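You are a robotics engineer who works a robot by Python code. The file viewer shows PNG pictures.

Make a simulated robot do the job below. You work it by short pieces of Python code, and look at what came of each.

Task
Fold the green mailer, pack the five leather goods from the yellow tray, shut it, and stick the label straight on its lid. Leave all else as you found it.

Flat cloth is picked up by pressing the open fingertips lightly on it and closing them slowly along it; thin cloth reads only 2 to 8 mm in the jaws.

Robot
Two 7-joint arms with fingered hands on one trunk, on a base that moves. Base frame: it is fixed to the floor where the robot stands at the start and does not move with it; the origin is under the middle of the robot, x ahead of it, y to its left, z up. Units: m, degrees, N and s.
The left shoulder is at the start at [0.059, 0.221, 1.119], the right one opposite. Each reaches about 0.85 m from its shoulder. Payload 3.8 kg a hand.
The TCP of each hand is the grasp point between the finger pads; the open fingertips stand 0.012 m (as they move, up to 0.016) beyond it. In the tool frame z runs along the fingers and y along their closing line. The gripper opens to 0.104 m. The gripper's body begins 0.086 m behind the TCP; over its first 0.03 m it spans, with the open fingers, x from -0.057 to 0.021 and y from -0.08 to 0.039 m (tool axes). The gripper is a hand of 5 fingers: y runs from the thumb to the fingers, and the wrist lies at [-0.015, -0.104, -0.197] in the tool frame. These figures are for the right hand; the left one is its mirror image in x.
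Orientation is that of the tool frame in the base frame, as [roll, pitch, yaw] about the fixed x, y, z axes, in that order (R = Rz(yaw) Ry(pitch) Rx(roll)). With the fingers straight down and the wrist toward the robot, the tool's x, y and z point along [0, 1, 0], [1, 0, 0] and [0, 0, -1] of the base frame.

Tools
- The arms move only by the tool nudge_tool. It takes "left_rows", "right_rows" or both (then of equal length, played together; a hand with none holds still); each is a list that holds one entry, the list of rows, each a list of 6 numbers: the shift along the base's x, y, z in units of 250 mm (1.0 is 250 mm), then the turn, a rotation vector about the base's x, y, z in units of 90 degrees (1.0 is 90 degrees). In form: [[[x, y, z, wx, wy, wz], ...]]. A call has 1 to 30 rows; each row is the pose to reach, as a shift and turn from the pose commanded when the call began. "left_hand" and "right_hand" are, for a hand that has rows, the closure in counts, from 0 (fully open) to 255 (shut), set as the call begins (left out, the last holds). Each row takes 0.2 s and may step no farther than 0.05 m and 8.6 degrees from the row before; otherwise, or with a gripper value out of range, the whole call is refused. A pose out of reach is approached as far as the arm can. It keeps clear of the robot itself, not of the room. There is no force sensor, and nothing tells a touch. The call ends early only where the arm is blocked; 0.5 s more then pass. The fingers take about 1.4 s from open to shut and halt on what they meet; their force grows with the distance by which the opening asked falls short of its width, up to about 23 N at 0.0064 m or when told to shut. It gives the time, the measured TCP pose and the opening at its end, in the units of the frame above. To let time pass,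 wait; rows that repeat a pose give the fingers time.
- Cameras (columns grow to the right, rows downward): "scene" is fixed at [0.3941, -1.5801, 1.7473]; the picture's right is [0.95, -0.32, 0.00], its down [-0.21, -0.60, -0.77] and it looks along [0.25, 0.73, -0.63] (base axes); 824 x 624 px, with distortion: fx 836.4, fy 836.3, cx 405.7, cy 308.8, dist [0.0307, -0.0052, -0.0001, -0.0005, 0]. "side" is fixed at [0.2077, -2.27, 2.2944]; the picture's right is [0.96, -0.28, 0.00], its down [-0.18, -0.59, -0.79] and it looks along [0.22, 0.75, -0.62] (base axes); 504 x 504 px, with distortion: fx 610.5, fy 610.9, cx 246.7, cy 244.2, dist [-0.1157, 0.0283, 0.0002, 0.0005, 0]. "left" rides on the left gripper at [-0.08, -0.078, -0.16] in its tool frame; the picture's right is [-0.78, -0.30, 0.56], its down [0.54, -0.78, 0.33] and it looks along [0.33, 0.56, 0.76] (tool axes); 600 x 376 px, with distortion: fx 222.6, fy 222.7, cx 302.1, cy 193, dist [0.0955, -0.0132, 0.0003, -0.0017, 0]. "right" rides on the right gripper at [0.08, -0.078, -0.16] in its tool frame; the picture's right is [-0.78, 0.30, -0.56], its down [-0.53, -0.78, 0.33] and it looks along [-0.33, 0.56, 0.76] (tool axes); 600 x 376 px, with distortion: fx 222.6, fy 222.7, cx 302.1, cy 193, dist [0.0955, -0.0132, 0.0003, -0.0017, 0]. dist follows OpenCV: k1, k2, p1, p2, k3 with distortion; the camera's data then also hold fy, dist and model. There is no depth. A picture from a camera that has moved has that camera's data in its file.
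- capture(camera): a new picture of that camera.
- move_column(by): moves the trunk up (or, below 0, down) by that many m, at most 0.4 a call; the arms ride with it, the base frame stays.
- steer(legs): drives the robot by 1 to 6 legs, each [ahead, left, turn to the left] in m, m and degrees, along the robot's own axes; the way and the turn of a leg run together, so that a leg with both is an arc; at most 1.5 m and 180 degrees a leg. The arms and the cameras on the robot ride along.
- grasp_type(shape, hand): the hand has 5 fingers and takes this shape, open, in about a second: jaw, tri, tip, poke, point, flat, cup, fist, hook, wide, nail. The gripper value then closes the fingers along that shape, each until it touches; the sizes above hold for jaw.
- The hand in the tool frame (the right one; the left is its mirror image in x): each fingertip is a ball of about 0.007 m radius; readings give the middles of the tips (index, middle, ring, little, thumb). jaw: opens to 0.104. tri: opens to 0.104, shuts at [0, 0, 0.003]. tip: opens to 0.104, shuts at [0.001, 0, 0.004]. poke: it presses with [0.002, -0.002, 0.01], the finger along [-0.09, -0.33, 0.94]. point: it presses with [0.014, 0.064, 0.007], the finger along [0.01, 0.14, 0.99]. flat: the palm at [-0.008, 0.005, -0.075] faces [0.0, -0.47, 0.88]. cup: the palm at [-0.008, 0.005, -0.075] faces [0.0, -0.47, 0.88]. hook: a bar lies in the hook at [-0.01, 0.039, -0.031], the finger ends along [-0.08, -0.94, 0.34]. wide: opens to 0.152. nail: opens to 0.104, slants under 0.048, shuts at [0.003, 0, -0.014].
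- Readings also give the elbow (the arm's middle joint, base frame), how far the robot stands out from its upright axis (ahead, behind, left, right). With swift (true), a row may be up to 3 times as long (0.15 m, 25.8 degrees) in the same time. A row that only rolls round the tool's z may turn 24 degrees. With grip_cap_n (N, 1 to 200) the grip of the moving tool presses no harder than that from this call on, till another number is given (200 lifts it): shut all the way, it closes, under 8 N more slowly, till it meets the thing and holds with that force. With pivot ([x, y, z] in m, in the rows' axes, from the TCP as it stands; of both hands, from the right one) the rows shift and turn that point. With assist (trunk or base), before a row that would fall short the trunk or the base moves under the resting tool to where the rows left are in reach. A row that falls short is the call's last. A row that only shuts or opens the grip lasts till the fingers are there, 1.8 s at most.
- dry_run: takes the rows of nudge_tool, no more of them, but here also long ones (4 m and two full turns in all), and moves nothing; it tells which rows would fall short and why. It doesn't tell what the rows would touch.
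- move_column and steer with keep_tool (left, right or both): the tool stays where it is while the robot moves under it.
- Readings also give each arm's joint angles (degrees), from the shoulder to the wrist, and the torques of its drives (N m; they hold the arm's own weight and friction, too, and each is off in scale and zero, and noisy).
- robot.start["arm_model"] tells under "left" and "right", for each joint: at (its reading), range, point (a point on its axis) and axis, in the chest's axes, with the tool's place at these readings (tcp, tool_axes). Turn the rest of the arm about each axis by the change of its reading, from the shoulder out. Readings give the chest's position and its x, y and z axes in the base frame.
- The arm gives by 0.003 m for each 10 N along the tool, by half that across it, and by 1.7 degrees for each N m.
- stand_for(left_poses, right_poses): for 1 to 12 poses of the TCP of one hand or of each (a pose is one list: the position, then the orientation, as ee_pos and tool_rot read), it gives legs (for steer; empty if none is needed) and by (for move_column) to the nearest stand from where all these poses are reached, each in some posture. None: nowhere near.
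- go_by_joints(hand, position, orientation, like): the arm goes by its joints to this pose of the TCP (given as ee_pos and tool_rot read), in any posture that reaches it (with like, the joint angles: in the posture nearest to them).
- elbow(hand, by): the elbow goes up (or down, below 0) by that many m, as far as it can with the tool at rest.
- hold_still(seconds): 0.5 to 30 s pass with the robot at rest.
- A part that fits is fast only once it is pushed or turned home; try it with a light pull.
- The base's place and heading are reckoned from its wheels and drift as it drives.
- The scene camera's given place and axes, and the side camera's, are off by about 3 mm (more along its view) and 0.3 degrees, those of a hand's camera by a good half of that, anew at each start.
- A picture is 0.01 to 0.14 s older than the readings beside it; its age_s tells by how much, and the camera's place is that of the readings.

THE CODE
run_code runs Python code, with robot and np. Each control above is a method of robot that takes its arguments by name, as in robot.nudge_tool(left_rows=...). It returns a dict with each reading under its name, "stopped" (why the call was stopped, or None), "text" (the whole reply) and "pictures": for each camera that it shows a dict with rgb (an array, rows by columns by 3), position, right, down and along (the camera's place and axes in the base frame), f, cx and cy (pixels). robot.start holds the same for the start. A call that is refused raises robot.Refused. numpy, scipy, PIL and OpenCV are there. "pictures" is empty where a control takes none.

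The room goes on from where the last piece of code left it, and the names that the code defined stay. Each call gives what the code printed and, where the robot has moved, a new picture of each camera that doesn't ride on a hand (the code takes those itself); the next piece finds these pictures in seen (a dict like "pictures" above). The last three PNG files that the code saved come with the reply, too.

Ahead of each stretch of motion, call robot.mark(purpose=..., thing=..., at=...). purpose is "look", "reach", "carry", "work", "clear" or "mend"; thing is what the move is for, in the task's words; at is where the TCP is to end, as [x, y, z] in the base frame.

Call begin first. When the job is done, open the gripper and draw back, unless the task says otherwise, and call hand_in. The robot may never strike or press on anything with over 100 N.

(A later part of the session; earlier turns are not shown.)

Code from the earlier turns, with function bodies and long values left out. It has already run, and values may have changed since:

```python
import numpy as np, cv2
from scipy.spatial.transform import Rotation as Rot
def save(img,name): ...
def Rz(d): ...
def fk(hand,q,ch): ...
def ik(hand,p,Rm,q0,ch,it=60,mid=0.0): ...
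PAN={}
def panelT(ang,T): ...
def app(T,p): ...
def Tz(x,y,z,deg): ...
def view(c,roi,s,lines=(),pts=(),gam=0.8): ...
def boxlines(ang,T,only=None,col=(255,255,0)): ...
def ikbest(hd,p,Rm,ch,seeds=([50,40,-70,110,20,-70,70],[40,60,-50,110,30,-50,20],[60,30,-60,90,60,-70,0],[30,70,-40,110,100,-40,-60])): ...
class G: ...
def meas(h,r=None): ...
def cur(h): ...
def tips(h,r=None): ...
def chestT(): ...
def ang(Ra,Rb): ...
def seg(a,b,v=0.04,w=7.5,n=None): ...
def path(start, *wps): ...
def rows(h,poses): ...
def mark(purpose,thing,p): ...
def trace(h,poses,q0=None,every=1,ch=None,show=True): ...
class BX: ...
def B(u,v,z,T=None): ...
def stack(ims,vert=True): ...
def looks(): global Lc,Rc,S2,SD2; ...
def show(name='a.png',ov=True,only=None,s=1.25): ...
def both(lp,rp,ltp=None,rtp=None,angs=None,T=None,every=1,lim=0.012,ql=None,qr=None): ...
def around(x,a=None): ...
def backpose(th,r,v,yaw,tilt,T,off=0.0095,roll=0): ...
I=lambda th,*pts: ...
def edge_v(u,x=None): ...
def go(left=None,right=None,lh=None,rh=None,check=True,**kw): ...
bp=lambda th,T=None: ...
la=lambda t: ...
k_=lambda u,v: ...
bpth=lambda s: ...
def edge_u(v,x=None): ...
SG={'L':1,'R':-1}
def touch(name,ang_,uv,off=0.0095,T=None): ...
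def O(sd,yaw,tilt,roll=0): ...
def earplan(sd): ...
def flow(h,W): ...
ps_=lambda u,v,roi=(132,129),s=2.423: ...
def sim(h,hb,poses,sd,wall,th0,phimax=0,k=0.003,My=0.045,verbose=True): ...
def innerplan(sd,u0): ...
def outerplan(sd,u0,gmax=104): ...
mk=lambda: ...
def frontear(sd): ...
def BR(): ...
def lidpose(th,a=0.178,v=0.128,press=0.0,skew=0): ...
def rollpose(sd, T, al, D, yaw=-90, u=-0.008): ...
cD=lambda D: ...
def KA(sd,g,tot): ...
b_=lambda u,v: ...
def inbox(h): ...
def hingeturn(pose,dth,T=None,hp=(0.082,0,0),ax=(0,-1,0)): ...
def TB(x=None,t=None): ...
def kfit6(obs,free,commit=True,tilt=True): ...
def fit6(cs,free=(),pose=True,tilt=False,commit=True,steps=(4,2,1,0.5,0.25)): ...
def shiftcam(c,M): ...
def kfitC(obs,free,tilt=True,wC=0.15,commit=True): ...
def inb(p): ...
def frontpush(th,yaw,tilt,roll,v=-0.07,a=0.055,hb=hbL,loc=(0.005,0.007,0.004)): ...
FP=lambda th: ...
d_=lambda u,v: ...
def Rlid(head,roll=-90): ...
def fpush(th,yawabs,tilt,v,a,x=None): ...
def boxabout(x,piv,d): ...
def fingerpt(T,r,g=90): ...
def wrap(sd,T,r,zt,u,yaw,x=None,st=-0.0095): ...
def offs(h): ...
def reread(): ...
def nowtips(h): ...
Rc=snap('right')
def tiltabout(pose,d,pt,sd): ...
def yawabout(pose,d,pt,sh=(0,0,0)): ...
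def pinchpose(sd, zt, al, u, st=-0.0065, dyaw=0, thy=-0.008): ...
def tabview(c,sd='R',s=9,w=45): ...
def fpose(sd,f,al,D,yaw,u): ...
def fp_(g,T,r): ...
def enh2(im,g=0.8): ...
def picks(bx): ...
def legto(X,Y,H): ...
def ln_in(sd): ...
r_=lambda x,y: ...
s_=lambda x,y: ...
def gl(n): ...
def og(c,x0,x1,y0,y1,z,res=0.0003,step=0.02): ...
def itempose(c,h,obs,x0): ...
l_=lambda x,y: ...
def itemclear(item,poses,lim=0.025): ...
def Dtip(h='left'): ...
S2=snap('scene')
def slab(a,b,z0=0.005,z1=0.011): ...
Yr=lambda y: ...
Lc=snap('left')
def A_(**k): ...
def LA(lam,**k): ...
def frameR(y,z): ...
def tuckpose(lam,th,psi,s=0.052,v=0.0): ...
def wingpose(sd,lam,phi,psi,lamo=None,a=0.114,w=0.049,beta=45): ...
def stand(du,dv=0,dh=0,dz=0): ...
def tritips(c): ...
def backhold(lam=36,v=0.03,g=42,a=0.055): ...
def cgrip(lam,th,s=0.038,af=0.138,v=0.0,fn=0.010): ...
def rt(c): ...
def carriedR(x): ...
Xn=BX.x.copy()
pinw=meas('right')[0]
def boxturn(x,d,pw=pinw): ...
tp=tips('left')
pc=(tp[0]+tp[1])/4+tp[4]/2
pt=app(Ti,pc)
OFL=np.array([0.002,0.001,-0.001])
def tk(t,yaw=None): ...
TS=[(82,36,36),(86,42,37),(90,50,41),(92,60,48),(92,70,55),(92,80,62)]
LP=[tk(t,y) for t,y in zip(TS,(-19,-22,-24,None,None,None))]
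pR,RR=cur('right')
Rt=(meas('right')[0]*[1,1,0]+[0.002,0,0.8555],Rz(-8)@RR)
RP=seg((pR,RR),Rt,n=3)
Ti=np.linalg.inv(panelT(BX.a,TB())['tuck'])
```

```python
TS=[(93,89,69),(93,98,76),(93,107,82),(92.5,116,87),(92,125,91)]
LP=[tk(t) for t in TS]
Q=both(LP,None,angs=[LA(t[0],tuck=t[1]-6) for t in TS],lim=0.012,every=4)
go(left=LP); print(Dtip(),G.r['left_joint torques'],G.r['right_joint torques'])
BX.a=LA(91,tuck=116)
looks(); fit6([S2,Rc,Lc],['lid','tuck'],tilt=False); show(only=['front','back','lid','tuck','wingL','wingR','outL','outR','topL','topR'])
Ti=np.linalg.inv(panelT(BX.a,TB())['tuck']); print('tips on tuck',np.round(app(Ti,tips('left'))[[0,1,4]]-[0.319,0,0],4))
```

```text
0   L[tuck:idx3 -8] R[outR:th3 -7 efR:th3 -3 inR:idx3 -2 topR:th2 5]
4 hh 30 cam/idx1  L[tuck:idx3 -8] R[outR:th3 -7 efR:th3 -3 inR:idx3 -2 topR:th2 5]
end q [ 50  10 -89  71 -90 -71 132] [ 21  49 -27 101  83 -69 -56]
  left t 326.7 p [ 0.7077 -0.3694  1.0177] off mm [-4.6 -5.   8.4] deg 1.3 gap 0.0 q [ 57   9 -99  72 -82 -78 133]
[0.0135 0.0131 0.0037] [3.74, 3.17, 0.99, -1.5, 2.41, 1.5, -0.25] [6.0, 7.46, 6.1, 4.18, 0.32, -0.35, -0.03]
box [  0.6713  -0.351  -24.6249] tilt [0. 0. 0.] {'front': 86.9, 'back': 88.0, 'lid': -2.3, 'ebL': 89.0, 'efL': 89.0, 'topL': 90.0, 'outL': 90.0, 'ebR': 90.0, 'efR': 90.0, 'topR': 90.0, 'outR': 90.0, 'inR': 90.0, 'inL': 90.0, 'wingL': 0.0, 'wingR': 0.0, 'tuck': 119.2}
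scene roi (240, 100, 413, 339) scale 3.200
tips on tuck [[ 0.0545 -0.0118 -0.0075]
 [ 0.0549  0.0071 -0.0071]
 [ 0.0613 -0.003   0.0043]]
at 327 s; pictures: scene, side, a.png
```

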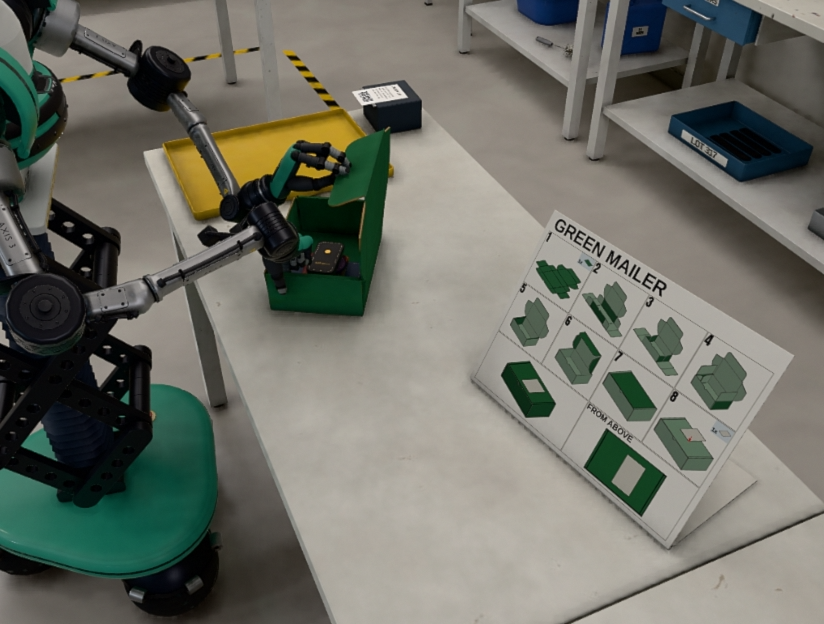

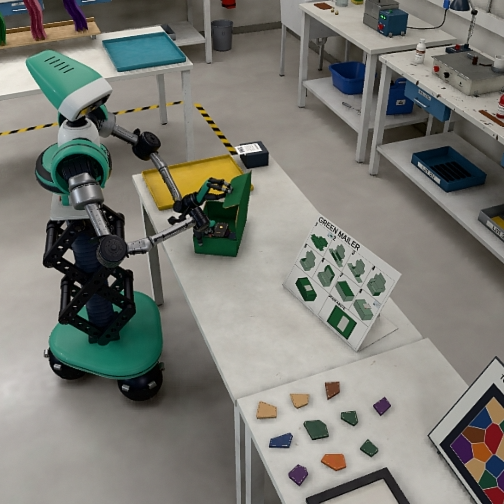

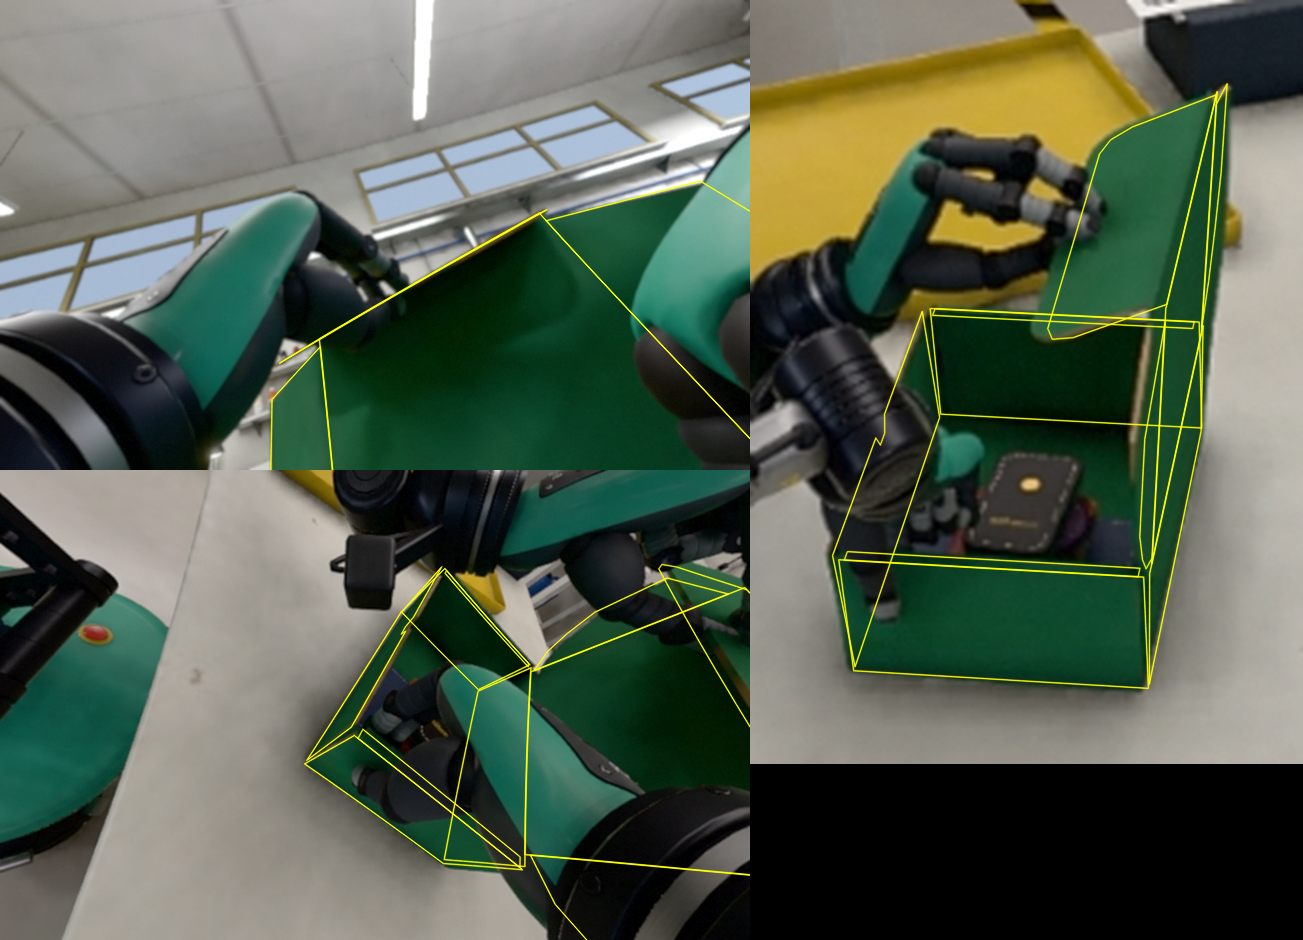

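```python
BX.x=np.array([0.6718,-0.3508,-25.2]); OFL=np.array([0.001,0.0,-0.001])
def tk(t): p_,R_=tuckpose(*t,s=0.055,v=0.0); return p_+OFL,R_
TS=[(91,112,87),(88,100,80),(86,88,73),(84,76,66),(83,66,60)]
LP=path(cur('left'),*[(*tk(t),0.02,8.0) for t in TS])
mark('clear','green mailer tuck flap',LP[-1][0]-LP[-1][1][:,2]*0.05)
go(left=LP)
pl,Rl=cur('left')
go(left=[(pl,Rl),(pl-Rl[:,2]*0.004,Rl),(pl-Rl[:,2]*0.02,Rl),(pl-Rl[:,2]*0.045,Rl)],lh=150)
BX.a=LA(82,tuck=58)
looks(); fit6([S2,Rc,Lc],['lid','tuck'],tilt=False); show(only=['front','back','lid','tuck','wingL','wingR','outL','outR','topL','topR'])
```

```text
left t 327.9 p [ 0.6799 -0.3551  1.0553] off mm [-1.7 -0.2  0.1] deg 0.2 gap 0.0 q [ 62  22 -91 105 -50 -67 102]
  left t 330.7 p [ 0.6447 -0.3369  1.0737] off mm [0.6 0.3 0.9] deg 0.3 gap 0.0414 q [ 61  27 -92 116 -49 -72  97]
box [  0.6732  -0.3515 -24.6802] tilt [0. 0. 0.] {'front': 86.9, 'back': 88.0, 'lid': 9.6, 'ebL': 89.0, 'efL': 89.0, 'topL': 90.0, 'outL': 90.0, 'ebR': 90.0, 'efR': 90.0, 'topR': 90.0, 'outR': 90.0, 'inR': 90.0, 'inL': 90.0, 'wingL': 0.0, 'wingR': 0.0, 'tuck': 62.7}
scene roi (241, 92, 407, 339) scale 3.200
at 331 s; pictures: scene, side, a.png
```

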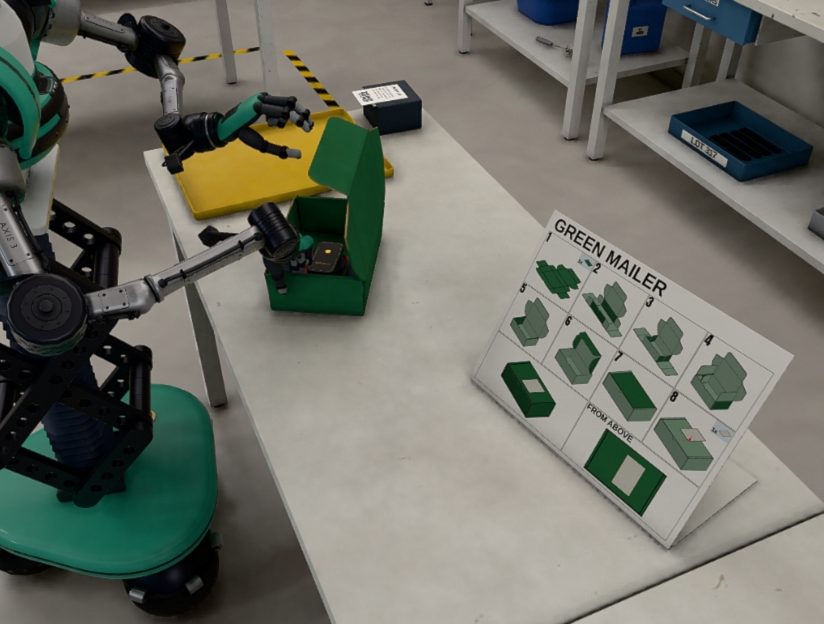

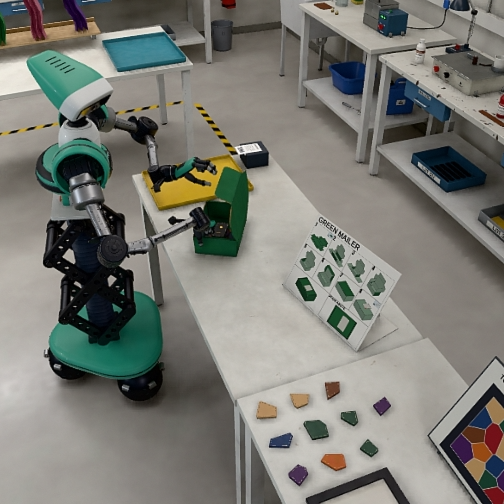

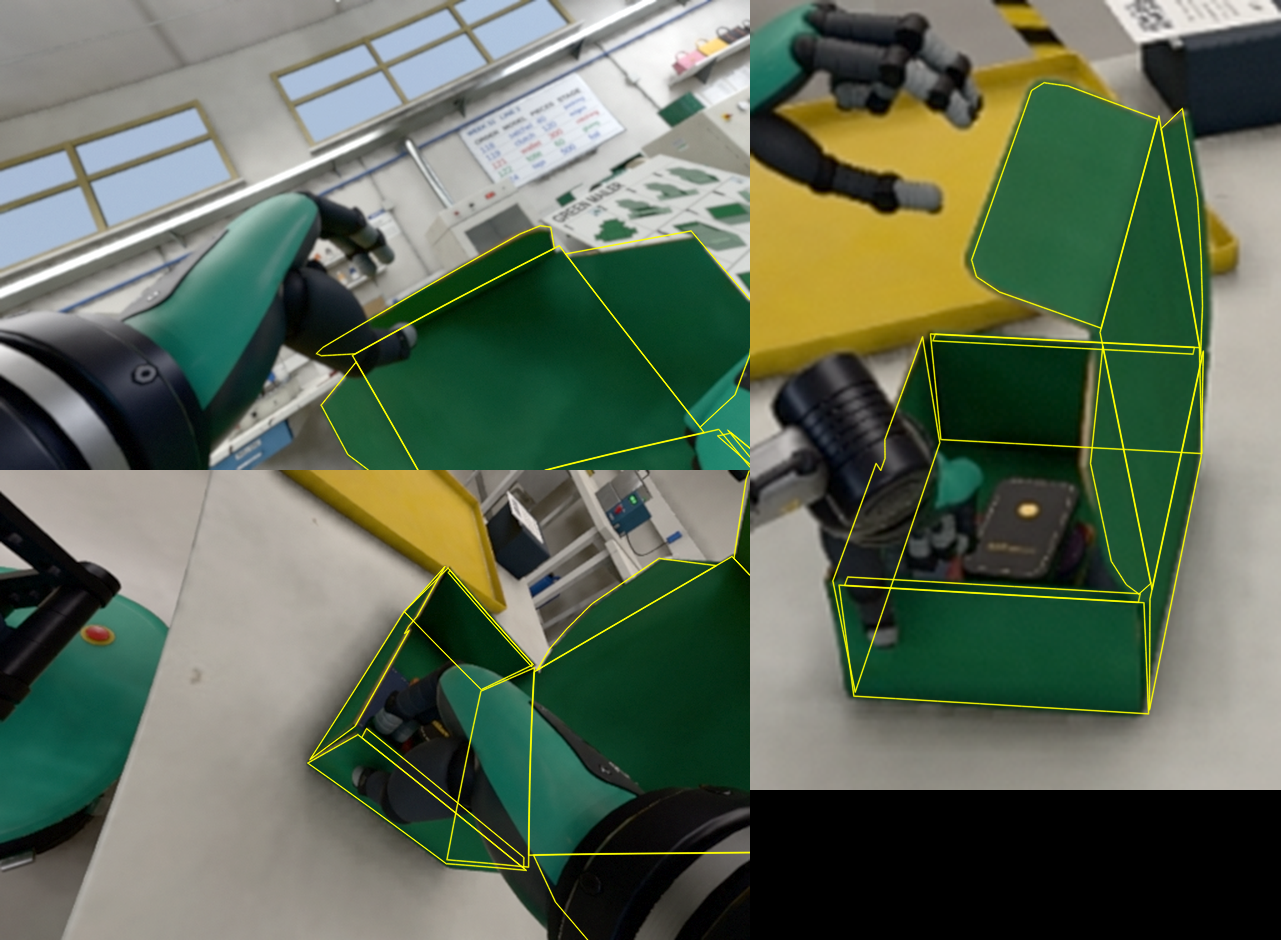

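```python
PAN['tuck']=([(.319,-.110),(.375,-.110),(.388,-.104),(.393,-.091),(.393,.091),(.388,.104),(.375,.110),(.319,.110)],'lid',(.319,0),(0,-1))
fit6([S2,Rc,Lc],['lid','tuck','wingL','wingR','back'],tilt=False,steps=(2,1,0.5,0.25))
WS=[(82,0,0,82),(82,12,18,82),(81,28,34,82),(80,44,47,82),(79,60,56,82),(78,76,62,82),(76,90,66,82),(72,98,68,79),(62,98,68,73),(52,97,68,66),(42,94,68,59),(35,92,68,54)]
Xs=BX.x.copy()
for dyaw in (0,10):
    BX.x=boxturn(Xs,dyaw,meas('right')[0]); print('=====',np.round(BX.x,3))
    lp=[wingpose('L',*w) for w in WS]; rp=[wingpose('R',*w) for w in WS]
    ql=ikbest('left',*lp[0],chestT(),seeds=([36,34,-31,95,66,-48,31],))[0]; qr=ikbest('right',*rp[0],chestT(),seeds=([12,41,2,103,72,-54,22],))[0]
    Q=both(lp,rp,ltp=tritips(255),rtp=rt(255),angs=[LA(w[0],wingL=w[1],wingR=w[1]) for w in WS],ql=ql,qr=qr,lim=0.02,every=2)
    trace('left',lp,ql,4); trace('right',rp,qr,4)
    r=robot.dry_run(left_rows=rows('left',[(B(-0.06,0.15,0.25),O('L',-10,30))]+lp),right_rows=rows('right',[(B(-0.05,-0.2,0.15),O('R',-60,10))]+rp)); print(r['text'][:200])
BX.x=Xs.copy()
```

```text
box [  0.6732  -0.352  -24.7248] tilt [0. 0. 0.] {'front': 86.9, 'back': 87.6, 'lid': 9.8, 'ebL': 89.0, 'efL': 89.0, 'topL': 90.0, 'outL': 90.0, 'ebR': 90.0, 'efR': 90.0, 'topR': 90.0, 'outR': 90.0, 'inR': 90.0, 'inL': 90.0, 'wingL': -0.4, 'wingR': -2.0, 'tuck': 64.4}
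===== [  0.673  -0.352 -24.725]
0   L[wingL:th3 -2] R[wingR:th3 -2]
2   L[wingL:th3 -2] R[wingR:th3 -2]
4   L[wingL:th3 -2] R[wingR:th3 -2]
6   L[wingL:idx3 -4] R[wingR:idx3 -4]
8 hh 38 wrist/wrist  L[wingL:idx3 -5 tuck:th1 16] R[wingR:idx3 -5 tuck:th1 16]
10 hh 45 wrist/wrist  L[wingL:idx3 -4 tuck:th1 9] R[wingR:idx3 -4 tuck:th1 9]
11 hh 48 wrist/wrist  L[wingL:idx3 -4 tuck:th1 7 topL:mid3 9 outL:ring2 10 inL:mid3 11 efL:ring2 13 front:ring3 13] R[wingR:idx3 -4 tuck:th1 7 topR:mid3 9 outR:ring2 10 inR:mid3 11 efR:ring2 13 front:ring3 13]
end q [  0   8 -36  97 -85 -37 164] [-13  10 -30 107 -90 -71 165]
0 [ 54  19 -35  62  82 -55   2] err 0.000 0.0 elb [0.45 0.08 1.07] wr [ 0.76 -0.04  1.11]
4 [ 23  12 -32 107  -9 -60  93] err 0.000 0.0 elb [0.34 0.05 0.97] wr [ 0.57 -0.15  1.09]
8 [ 11   7 -38 109 -40 -57 116] err 0.000 0.0 elb [0.28 0.03 0.95] wr [ 0.5  -0.2   1.03]
11 [  0   8 -36  97 -85 -37 164] err 0.000 0.0 elb [0.22 0.04 0.94] wr [ 0.47 -0.18  0.9 ]
0 [  2  42   7 112  57 -49  40] err 0.000 0.0 elb [ 0.18 -0.62  1.02] wr [ 0.49 -0.62  1.11]
4 [ -5   1 -10 130 -38 -70  97] err 0.000 0.0 elb [ 0.16 -0.42  0.94] wr [ 0.45 -0.4   1.09]
8 [ -8   2 -24 122 -65 -74 127] err 0.000 0.0 elb [ 0.14 -0.42  0.94] wr [ 0.44 -0.32  1.03]
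11 [-13  10 -30 107 -90 -71 165] err 0.000 0.0 elb [ 0.11 -0.45  0.95] wr [ 0.41 -0.31  0.9 ]
every row is in reach
left fingertips at the last pose, as now bent (base frame): [[0.712, -0.221, 0.919], [0.711, -0.216, 0.902], [0.644, -0.199, 0.89], [0.638, -0.192, 0.881], [0.672, -0.259, 0.899]
===== [  0.657  -0.335 -14.725]
0   L[wingL:th3 -2] R[wingR:th3 -2]
2   L[wingL:th3 -2] R[wingR:th3 -2]
4   L[wingL:th3 -2] R[wingR:th3 -2]
6   L[wingL:idx3 -4] R[wingR:idx3 -4]
8 hh 38 wrist/wrist  L[wingL:idx3 -5 tuck:th1 16] R[wingR:idx3 -5 tuck:th1 16]
10 hh 45 wrist/wrist  L[wingL:idx3 -4 tuck:th1 9] R[wingR:idx3 -4 tuck:th1 9]
11 hh 48 wrist/wrist  L[wingL:idx3 -4 tuck:th1 7 topL:mid3 9 outL:ring2 10 inL:mid3 11 efL:ring2 13 front:ring3 13] R[wingR:idx3 -4 tuck:th1 7 topR:mid3 9 outR:ring2 10 inR:mid3 11 efR:ring2 13 front:ring3 13 j7 lim]
end q [ -2  11 -44 100 -86 -56 164] [-18  12 -25 111 -90 -58 167]
0 [ 41  31 -33  87  71 -49  23] err 0.000 0.0 elb [0.4  0.14 1.04] wr [ 0.69 -0.02  1.11]
4 [ 14   9 -31 116 -23 -68  98] err 0.000 0.0 elb [0.29 0.04 0.95] wr [ 0.52 -0.16  1.09]
8 [  5   5 -40 113 -52 -66 122] err 0.000 0.0 elb [0.24 0.02 0.94] wr [ 0.46 -0.21  1.03]
11 [ -2  11 -44 100 -86 -56 164] err 0.000 0.0 elb [0.21 0.05 0.94] wr [ 0.42 -0.2   0.9 ]
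0 [ 10  42   2 105  69 -52  26] err 0.000 0.0 elb [ 0.21 -0.62  1.02] wr [ 0.53 -0.63  1.11]
4 [ -5   5  -7 131 -26 -65  90] err 0.000 0.0 elb [ 0.15 -0.44  0.94] wr [ 0.45 -0.42  1.09]
8 [-13   4 -21 127 -58 -63 121] err 0.000 0.0 elb [ 0.12 -0.43  0.94] wr [ 0.42 -0.35  1.03]
11 [-18  12 -25 111 -90 -58 167] err 0.000 0.0 elb [ 0.09 -0.47  0.96] wr [ 0.39 -0.34  0.9 ]
every row is in reach
left fingertips at the last pose, as now bent (base frame): [[0.671, -0.2, 0.919], [0.67, -0.196, 0.902], [0.601, -0.19, 0.89], [0.594, -0.184, 0.881], [0.639, -0.244, 0.899]]
ri
at 331 s; pictures: scene, side
```

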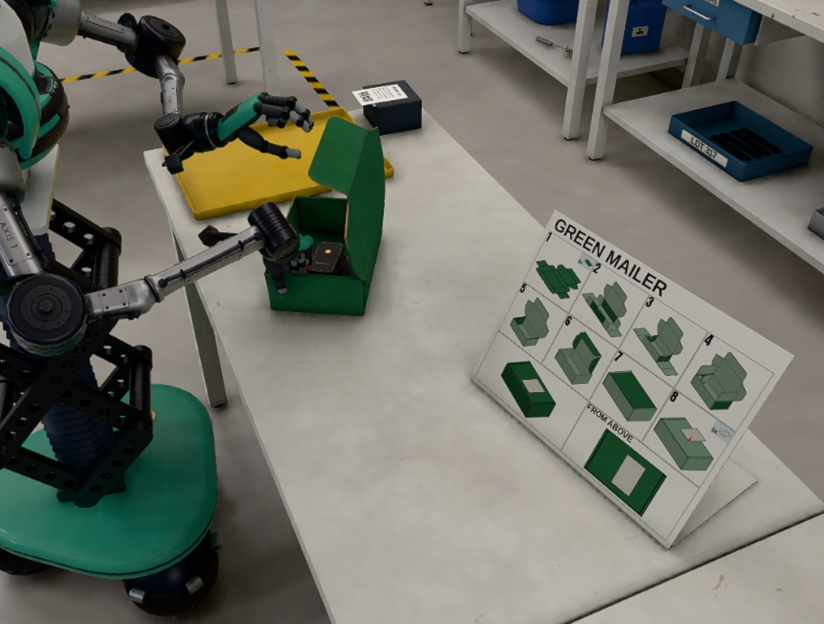

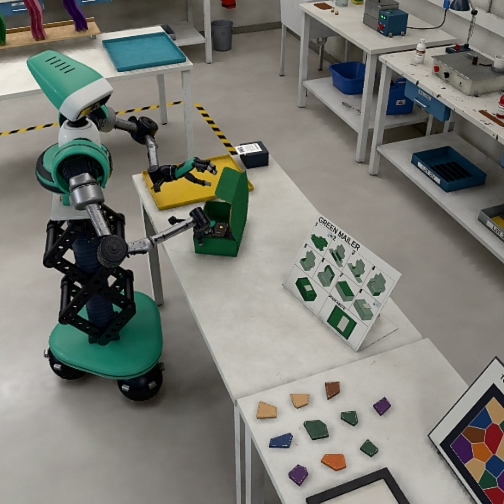

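```python
lam0=180-BX.a['back']-BX.a['lid']; print(lam0)
PLw=wingpose('L',lam0,0,0); PRw=wingpose('R',lam0,-1,0)
pre=lambda P,d:(P[0]-P[1][:,2]*d,P[1])
def slerpR(a,b,t): return Rot.from_rotvec(Rot.from_matrix(b@a.T).as_rotvec()*t).as_matrix()@a
pl,Rl=cur('left'); pr,Rr=cur('right'); print(ang(Rl,PLw[1]),ang(Rr,PRw[1]))
LP=path((pl,Rl),(B(-0.05,0.07,0.27),slerpR(Rl,PLw[1],0.25),0.04,8.2),(B(-0.035,0.18,0.265),slerpR(Rl,PLw[1],0.6),0.04,8.2),(B(0.02,0.222,0.25),slerpR(Rl,PLw[1],0.87),0.04,8.2),(*pre(PLw,0.062),0.03,8.2),(*pre(PLw,0.045),0.02))
RP=[(pr,Rr)]*2+path((pr,Rr),(B(-0.053,-0.123,0.075),Rr,0.014),(B(-0.053,-0.126,0.108),Rr,0.03),(B(-0.045,-0.19,0.15),slerpR(Rr,PRw[1],0.3),0.04,8.2),(B(0.0,-0.235,0.21),slerpR(Rr,PRw[1],0.75),0.04,8.2),(*pre(PRw,0.062),0.03,8.2),(*pre(PRw,0.045),0.02))
print(len(LP),len(RP))
Q=both(LP,RP,ltp=tritips(160),rtp=lambda i:rt(max(160,255-37*(i+1))),lim=0.03)
```

```text
82.59461699050482
73.22548536279253 100.66147269615757
11 18
0   L[tuck:mid3 28] R[outR:th3 -2 efR:th3 2 inR:idx3 3 topR:th2 10 front:idx2 10]
1   L[tuck:mid3 29] R[outR:th3 6 front:idx2 9 efR:th3 9 inR:idx3 11 topR:ring2 12]
2   L[tuck:mid3 26] R[front:idx2 12 outR:th3 12 inR:idx3 13 efR:th3 15 topR:th3 18]
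3   L[tuck:idx3 29] R[inR:idx3 13 topR:idx3 14 outR:th3 15 front:idx3 15 efR:th3 19]
4   L[] R[topR:idx3 26 inR:idx3 27]
5   L[] R[]
6   L[] R[]
7   L[ j3 lim] R[]
8   L[ j3 lim] R[]
9   L[] R[]
10   L[wingL:th3 25] R[]
11   L[wingL:th3 25] R[]
12   L[wingL:th3 25] R[]
13   L[wingL:th3 25] R[]
14   L[wingL:th3 25] R[]
15   L[wingL:th3 25] R[wingR:idx3 30]
16   L[wingL:th3 25] R[]
17   L[wingL:th3 25] R[wingR:mid3 25]
end q [ 102   30 -124   61    2   32  147] [ -4  59  10 114  69 -42  45]
at 331 s; pictures: none, as the robot has not moved
```

```python
print(G.r['left_elbow'],G.r['right_elbow'])
q,Js=trace('left',LP,every=1)
def swivel(h,q,pose,dz):
    q=np.array(q,float); ch=chestT(); z0=fk(h,q,ch)[2][3][2]
    for k in range(200):
        pp,RR,J,AX=fk(h,q,ch); Jm=np.vstack([np.cross(AX,pp-J).T,AX.T]); n=np.linalg.svd(Jm)[2][-1]; e=z0+dz-J[3][2]
        if abs(e)<0.002: break
        g=(fk(h,q+n,ch)[2][3][2]-J[3][2]); q=ik(h,*pose,q+n*np.sign(g*e)*1.5,ch,10)[0]
    return q
for dz in (-0.07,-0.12):
    q0=swivel('left',G.r['left_joint angles'],cur('left'),dz); print(dz); trace('left',LP,q0,every=3)
```

```text
[0.4647, 0.0952, 1.0818] [0.2339, -0.6368, 1.0375]
0 [ 60  35 -88 121 -41 -64  99] err 0.000 0.0 elb [0.44 0.14 1.09] wr [ 0.46 -0.19  1.07]
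1 [ 60  43 -84 126 -32 -57 100] err 0.000 0.0 elb [0.43 0.17 1.11] wr [ 0.47 -0.15  1.09]
2 [ 62  50 -80 127 -21 -47 100] err 0.000 0.0 elb [0.41 0.21 1.13] wr [ 0.5  -0.11  1.11]
3 [ 64  56 -78 125  -8 -36  99] err 0.000 0.0 elb [0.4  0.23 1.15] wr [ 0.53 -0.08  1.13]
4 [ 70  61 -80 120   8 -25  94] err 0.000 0.0 elb [0.39 0.24 1.17] wr [ 0.56 -0.04  1.14]
5 [ 83  62 -91 113  31 -15  81] err 0.000 0.0 elb [0.4  0.25 1.2 ] wr [ 0.6  -0.01  1.15]
6 [ 111   54 -124  102   63    0   68] err 0.000 0.0 elb [0.42 0.22 1.27] wr [0.65 0.   1.16]
7 [ 121   40 -143   89   44   17  104] err 0.000 0.0 elb [0.45 0.17 1.32] wr [0.69 0.02 1.16]
8 [ 116   34 -142   76   31   26  124] err 0.000 0.0 elb [0.47 0.14 1.31] wr [0.73 0.01 1.16]
9 [ 110   27 -139   62   23   34  136] err 0.000 0.0 elb [0.49 0.11 1.29] wr [ 0.77 -0.    1.15]
10 [ 106   27 -134   61   18   33  139] err 0.000 0.0 elb [0.49 0.1  1.27] wr [ 0.77 -0.01  1.14]
-0.07
0 [ 40  31 -69 121 -45 -54  85] err 0.000 0.0 elb [0.39 0.13 1.03] wr [ 0.46 -0.19  1.07]
3 [ 48  53 -60 125  -2 -36  83] err 0.000 0.0 elb [0.38 0.22 1.1 ] wr [ 0.53 -0.08  1.13]
6 [ 85  58 -92 102  84 -14  35] err 0.000 0.0 elb [0.41 0.23 1.21] wr [0.65 0.01 1.16]
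9 [ 75  35 -70  62 118 -44  -2] err 0.000 0.0 elb [0.47 0.14 1.16] wr [ 0.77 -0.    1.15]
10 [ 72  33 -67  61 115 -44  -1] err 0.000 0.0 elb [0.47 0.13 1.15] wr [ 0.77 -0.01  1.14]
-0.12
0 [ 23  23 -53 121 -46 -42  71] err 0.000 0.0 elb [0.33 0.1  0.98] wr [ 0.46 -0.19  1.07]
3 [ 35  46 -46 125   5 -36  67] err 0.000 0.0 elb [0.36 0.2  1.06] wr [ 0.53 -0.08  1.13]
6 [ 65  56 -67 102  79 -24  30] err 0.000 0.0 elb [0.4  0.23 1.15] wr [0.65 0.01 1.16]
9 [ 69  33 -59  62 108 -48   1] err 0.000 0.0 elb [0.47 0.13 1.14] wr [ 0.77 -0.    1.15]
10 [ 67  30 -57  61 106 -48   1] err 0.000 0.0 elb [0.47 0.12 1.13] wr [ 0.77 -0.01  1.14]
at 331 s; pictures: none, as the robot has not moved
```

```python
for t1,r1,r2 in ((20,0,-15),(10,0,-10)):
    LP=path((pl,Rl),(B(-0.055,0.04,0.255),O('L',0,42),0.04,8.3),(B(-0.06,0.11,0.235),O('L',0,t1,r1),0.04,8.3),(B(-0.04,0.195,0.232),O('L',0,7,r2),0.04,8.3),(B(0.025,0.222,0.24),O('L',0,7,-33),0.04,8.3),(*pre(PLw,0.062),0.03,8.3),(*pre(PLw,0.045),0.02))
    print(len(LP)); q,Js=trace('left',LP,every=2)
Q=both(LP,RP,ltp=tritips(160),rtp=lambda i:rt(max(160,255-37*(i+1))),lim=0.03,every=1)
```

```text
13
0 [ 60  30 -88 120 -38 -70  90] err 0.000 0.0 elb [0.45 0.11 1.09] wr [ 0.45 -0.21  1.08]
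2 [ 61  34 -80 126 -13 -71  78] err 0.000 0.0 elb [0.45 0.14 1.1 ] wr [ 0.46 -0.19  1.13]
4 [ 66  41 -74 125  14 -69  67] err 0.000 0.0 elb [0.45 0.16 1.13] wr [ 0.5  -0.16  1.17]
6 [ 69  48 -69 117  42 -60  55] err 0.000 0.0 elb [0.43 0.2  1.15] wr [ 0.57 -0.1   1.2 ]
8 [ 70  49 -65  99  70 -52  36] err 0.000 0.0 elb [0.43 0.2  1.16] wr [ 0.66 -0.03  1.2 ]
10 [ 68  39 -58  76  92 -48  16] err 0.000 0.0 elb [0.45 0.16 1.14] wr [ 0.74 -0.    1.18]
12 [ 65  29 -52  61 101 -50   2] err 0.000 0.0 elb [0.47 0.11 1.12] wr [ 0.77 -0.01  1.14]
15
0 [ 60  30 -88 120 -38 -70  91] err 0.000 0.0 elb [0.45 0.11 1.09] wr [ 0.45 -0.22  1.08]
2 [ 61  34 -80 126 -14 -71  78] err 0.000 0.0 elb [0.45 0.13 1.1 ] wr [ 0.45 -0.19  1.13]
4 [ 66  37 -74 125  12 -72  68] err 0.000 0.0 elb [0.45 0.15 1.12] wr [ 0.49 -0.17  1.17]
6 [ 71  39 -71 118  36 -74  57] err 0.000 0.0 elb [0.46 0.16 1.15] wr [ 0.54 -0.16  1.21]
8 [ 70  47 -66 111  52 -63  46] err 0.000 0.0 elb [0.44 0.19 1.16] wr [ 0.6  -0.08  1.21]
10 [ 68  47 -62  96  71 -53  33] err 0.000 0.0 elb [0.44 0.19 1.15] wr [ 0.67 -0.03  1.2 ]
12 [ 66  38 -55  76  91 -50  15] err 0.000 0.0 elb [0.45 0.16 1.13] wr [ 0.74 -0.    1.18]
14 [ 64  28 -50  61  99 -51   2] err 0.000 0.0 elb [0.47 0.11 1.12] wr [ 0.77 -0.01  1.14]
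0   L[tuck:mid3 24] R[outR:th3 -2 efR:th3 2 inR:idx3 3 topR:th2 10 front:idx2 10]
1   L[tuck:mid3 21] R[outR:th3 6 front:idx2 9 efR:th3 9 inR:idx3 11 topR:ring2 12]
2   L[tuck:mid3 21] R[front:idx2 12 outR:th3 12 inR:idx3 13 efR:th3 15 topR:th3 18]
3   L[tuck:idx3 19] R[inR:idx3 13 topR:idx3 14 outR:th3 15 front:idx3 15 efR:th3 19]
4   L[tuck:mid3 17] R[topR:idx3 26 inR:idx3 27]
5   L[tuck:mid2 13] R[]
6   L[tuck:mid2 15] R[]
7   L[tuck:idx2 24] R[]
8   L[] R[]
9   L[] R[]
10   L[] R[]
11   L[] R[]
12   L[] R[]
13   L[] R[]
14   L[wingL:th3 25] R[]
15   L[wingL:th3 25] R[wingR:idx3 30]
16   L[wingL:th3 25] R[]
17   L[wingL:th3 25] R[wingR:mid3 25]
end q [ 63  27 -47  61  96 -53   2] [ -4  59  10 114  69 -42  45]
at 331 s; pictures: none, as the robot has not moved
```

```python
LP=path((pl,Rl),(B(-0.062,0.04,0.258),O('L',0,42),0.035,7),(B(-0.068,0.11,0.24),O('L',0,18,0),0.035,7),(B(-0.045,0.198,0.232),O('L',0,7,-14),0.035,7),(B(0.025,0.224,0.24),O('L',0,7,-33),0.035,7),(*pre(PLw,0.062),0.03,7),(*pre(PLw,0.045),0.02))
Q=both(LP,RP,ltp=tritips(160),rtp=lambda i:rt(max(160,255-37*(i+1))),lim=0.02,every=3)
mark('reach','green mailer lid wings',PLw[0])
go(left=LP,right=RP,lh=160,rh=160)
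looks(); fit6([S2,Rc,Lc],['lid','tuck','wingL','wingR'],tilt=False,steps=(2,1,0.5,0.25)); show(only=['front','back','lid','tuck','wingL','wingR','outL','outR','topL','topR'])
```

```text
0   L[] R[outR:th3 -2 efR:th3 2 inR:idx3 3 topR:th2 10 front:idx2 10]
3   L[] R[inR:idx3 13 topR:idx3 14 outR:th3 15 front:idx3 15 efR:th3 19]
6   L[] R[]
9   L[] R[]
12   L[] R[]
15   L[] R[]
17   L[] R[]
end q [ 63  28 -48  61  97 -52   2] [ -4  59  10 114  69 -42  45]
  left t 334.8 p [ 0.8149 -0.2012  1.0272] off mm [-1.8 -0.4  1.1] deg 0.3 gap 0.039 q [ 68  31 -59  63 106 -48   2]
  right t 334.8 p [ 0.6493 -0.5591  1.0275] off mm [-3.1  0.5  1.3] deg 0.4 gap 0.0391 q [ -5  57  12 114  68 -44  44]
box [  0.6724  -0.3477 -24.8789] tilt [0. 0. 0.] {'front': 86.9, 'back': 87.6, 'lid': 10.1, 'ebL': 89.0, 'efL': 89.0, 'topL': 90.0, 'outL': 90.0, 'ebR': 90.0, 'efR': 90.0, 'topR': 90.0, 'outR': 90.0, 'inR': 90.0, 'inL': 90.0, 'wingL': -1.9, 'wingR': -1.6, 'tuck': 57.8}
scene roi (240, 88, 406, 338) scale 3.200
at 335 s; pictures: scene, side, a.png
```

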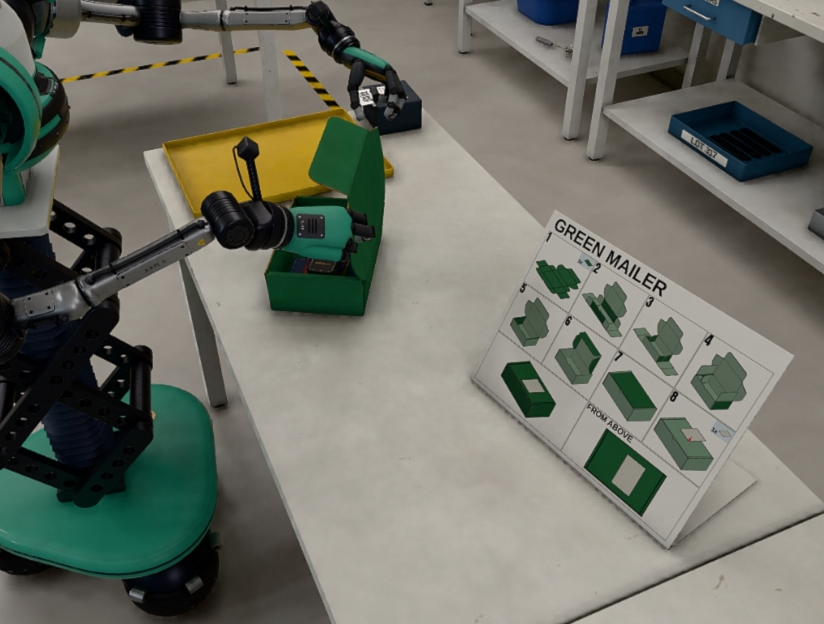

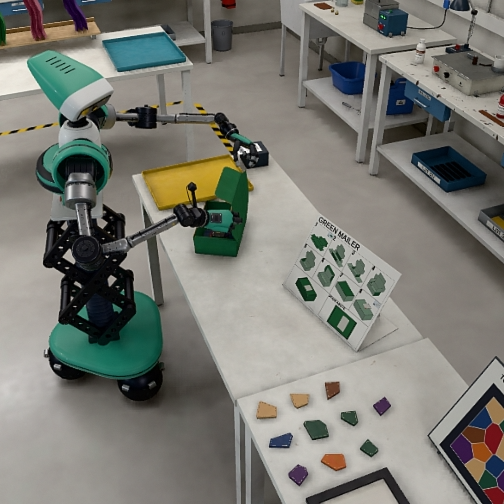

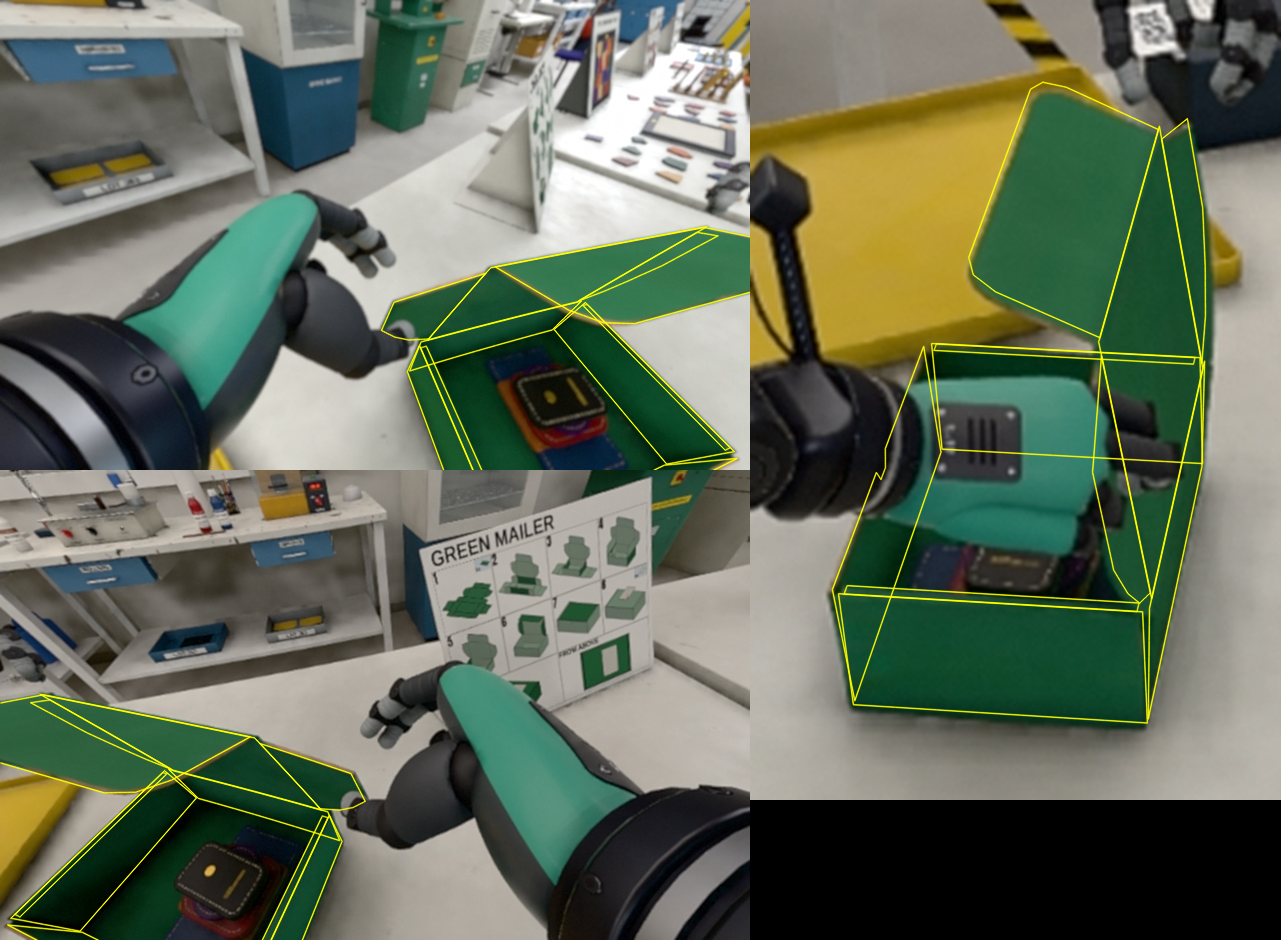

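```python
fit6([Rc,Lc],['lid','tuck','wingL','wingR','back'],tilt=False,steps=(1,0.5,0.25))
ln=boxlines(BX.a,TB(),['front','back','lid','tuck','wingL','wingR','outL','outR'])
save(stack([view(Lc,(290,170,600,376),4,ln,gam=0.65),view(Rc,(0,170,310,376),4,ln,gam=0.65)]),'a.png')
```

```text
box [  0.6724  -0.3477 -24.8789] tilt [0. 0. 0.] {'front': 86.9, 'back': 87.6, 'lid': 10.1, 'ebL': 89.0, 'efL': 89.0, 'topL': 90.0, 'outL': 90.0, 'ebR': 90.0, 'efR': 90.0, 'topR': 90.0, 'outR': 90.0, 'inR': 90.0, 'inL': 90.0, 'wingL': -0.9, 'wingR': -1.6, 'tuck': 57.8}
at 335 s; pictures: a.png
```

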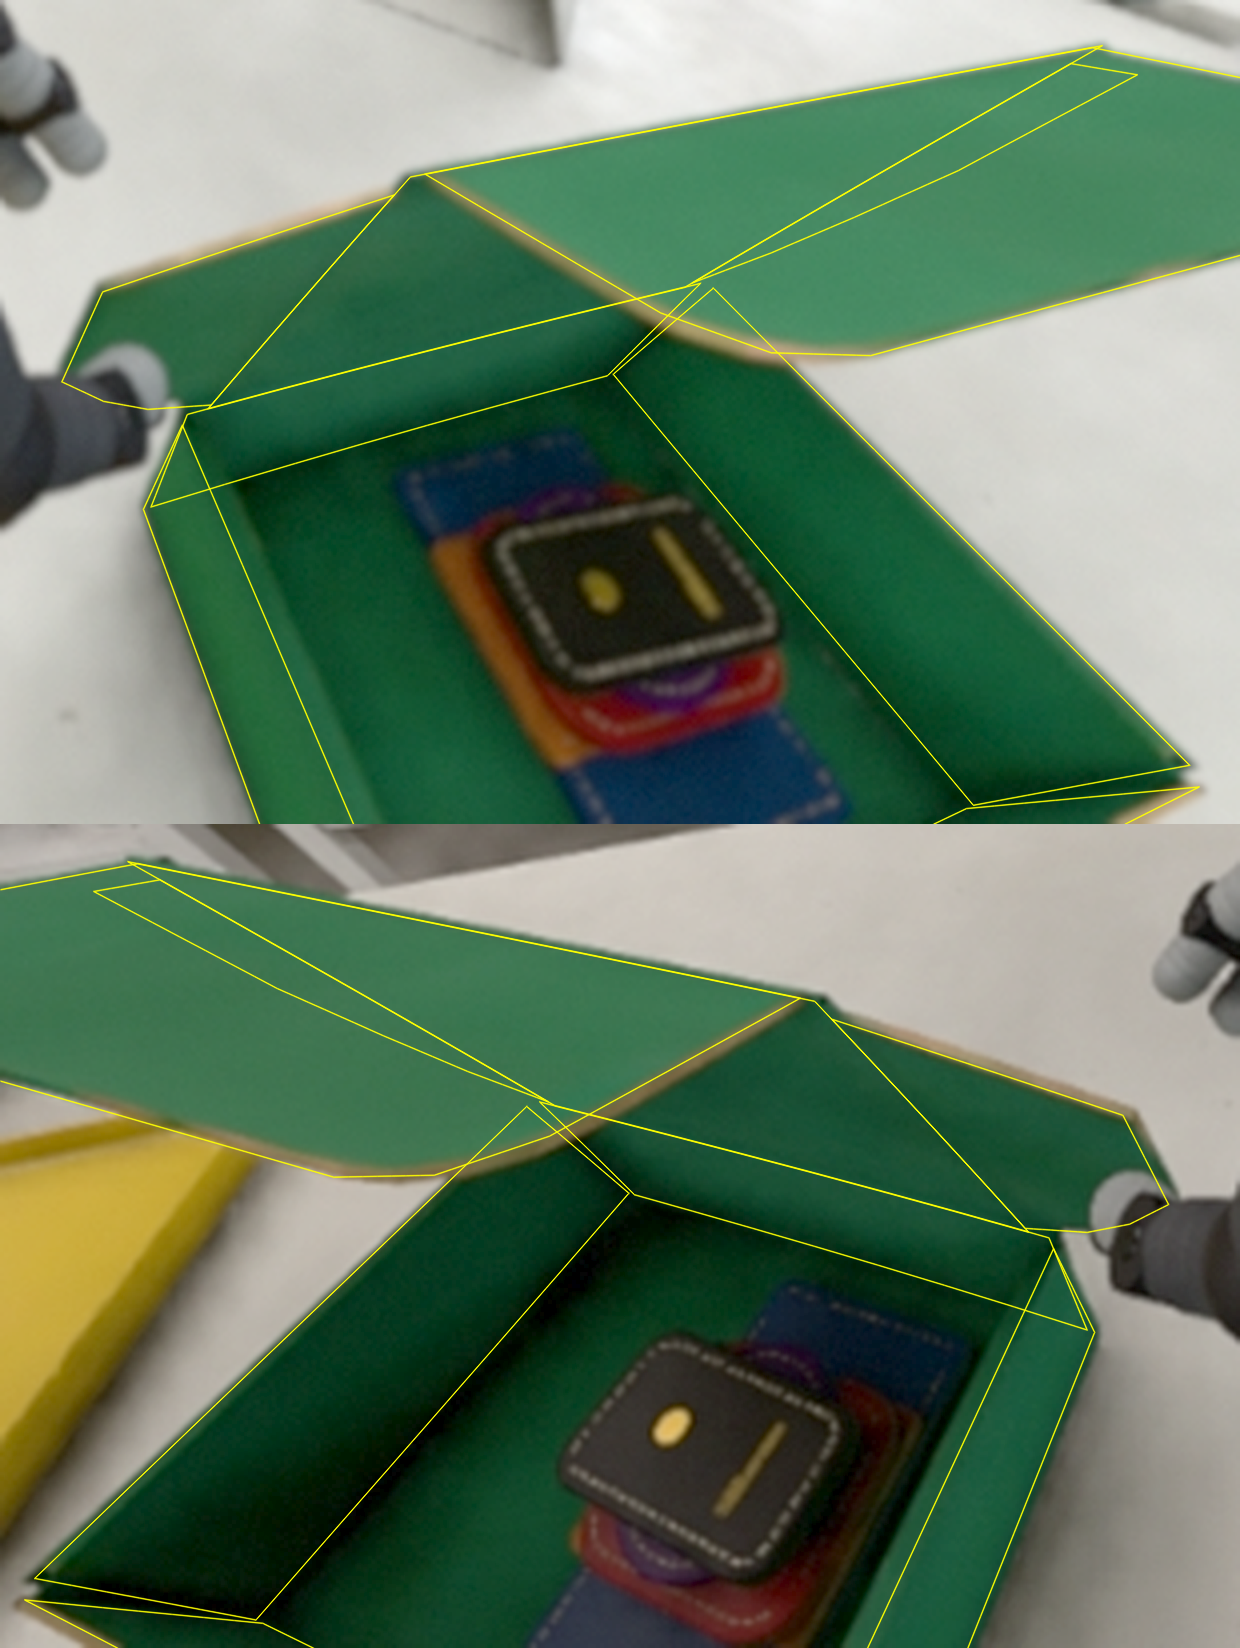

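```python
G.C=Tz(0,-0.003,0,0)@G.C; BX.x[1]-=0.003
OFS={'L':np.array([0.0018,0.0005,-0.001]),'R':np.array([0.0028,-0.0003,-0.001])}
def wp(sd,*w,**k): p_,R_=wingpose(sd,*w,**k); return p_+OFS[sd],R_
lam0=180-BX.a['back']-BX.a['lid']
PLw=wp('L',lam0,-0.5,0); PRw=wp('R',lam0,-1,0)
go(left=path(cur('left'),(*PLw,0.015)),right=path(cur('right'),(*PRw,0.015)),lh=195,rh=195)
go(left=[PLw]*4,right=[PRw]*4,lh=255,rh=255,grip_cap_n=200); print(Dtip(),Dtip('right'))
def ontw():
    Ts=panelT(BX.a,TB())
    for h,sd in (('left','L'),('right','R')): print(sd,np.round((app(np.linalg.inv(Ts['wing'+sd]),tips(h))[[0,1,4]]*[1,SG[sd],1]-[0.159,0.114,0]),4).tolist())
ontw()
mark('work','green mailer lid wings',wp('L',35,92,68,60)[0])
WS=[(lam0,4,8),(lam0,10,16),(lam0,17,24),(lam0,25,32),(lam0,34,39),(lam0,43,45),(lam0,52,51)]
go(left=[wp('L',*w) for w in WS],right=[wp('R',*w) for w in WS]); print(Dtip(),Dtip('right'))
BX.a.update(wingL=48,wingR=48)
looks(); fit6([S2,Rc,Lc],['lid','wingL','wingR'],tilt=False); ontw(); show(only=['front','back','lid','tuck','wingL','wingR','outL','outR'])
```

```text
left t 336.0 p [ 0.805  -0.2303  0.9942] off mm [-3.3 -0.3  0.6] deg 0.2 gap 0.0226 q [ 65  29 -59  63 104 -44   1]
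  right t 336.0 p [ 0.6696 -0.5317  0.9941] off mm [-0.8 -0.5  0.5] deg 0.4 gap 0.0241 q [  2  53   1 113  59 -42  49]
  left t 338.3 p [ 0.8049 -0.2308  0.9947] off mm [-3.3 -0.8  1.1] deg 0.1 gap 0.0 q [ 65  29 -60  63 104 -44   1]
  right t 338.3 p [ 0.6696 -0.5315  0.9942] off mm [-0.8 -0.3  0.6] deg 0.3 gap 0.0007 q [  2  53   1 113  58 -42  49]
[0.0097 0.0123 0.0006] [ 0.0126  0.0115 -0.0006]
L [[0.1217, 0.0397, -0.0028], [0.1047, 0.0584, -0.0051], [0.1157, 0.048, 0.007]]
R [[0.1177, 0.0451, -0.009], [0.107, 0.0555, -0.0076], [0.1134, 0.0498, 0.0038]]
  left t 340.2 p [ 0.7629 -0.2281  0.9908] off mm [-0.2  1.8  2.8] deg 0.4 gap 0.0 q [ 46  35 -58 105   5 -56 116]
  right t 340.2 p [ 0.637  -0.5027  0.9877] off mm [-3.8 -6.1 -0.3] deg 0.6 gap 0.0003 q [ -3  13  -9 131 -28 -73 100]
[0.0101 0.0126 0.0012] [0.0109 0.0134 0.0025]
box [  0.6666  -0.3512 -23.9204] tilt [0. 0. 0.] {'front': 86.9, 'back': 87.6, 'lid': 11.9, 'ebL': 89.0, 'efL': 89.0, 'topL': 90.0, 'outL': 90.0, 'ebR': 90.0, 'efR': 90.0, 'topR': 90.0, 'outR': 90.0, 'inR': 90.0, 'inL': 90.0, 'wingL': 37.4, 'wingR': 49.2, 'tuck': 57.8}
L [[0.1195, 0.0401, -0.0072], [0.1083, 0.0512, -0.007], [0.1153, 0.0464, 0.0047]]
R [[0.1188, 0.04, -0.0119], [0.1068, 0.0536, -0.0134], [0.1132, 0.0483, -0.0004]]
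scene roi (238, 90, 403, 339) scale 3.200
at 340 s; pictures: scene, side, a.png
```

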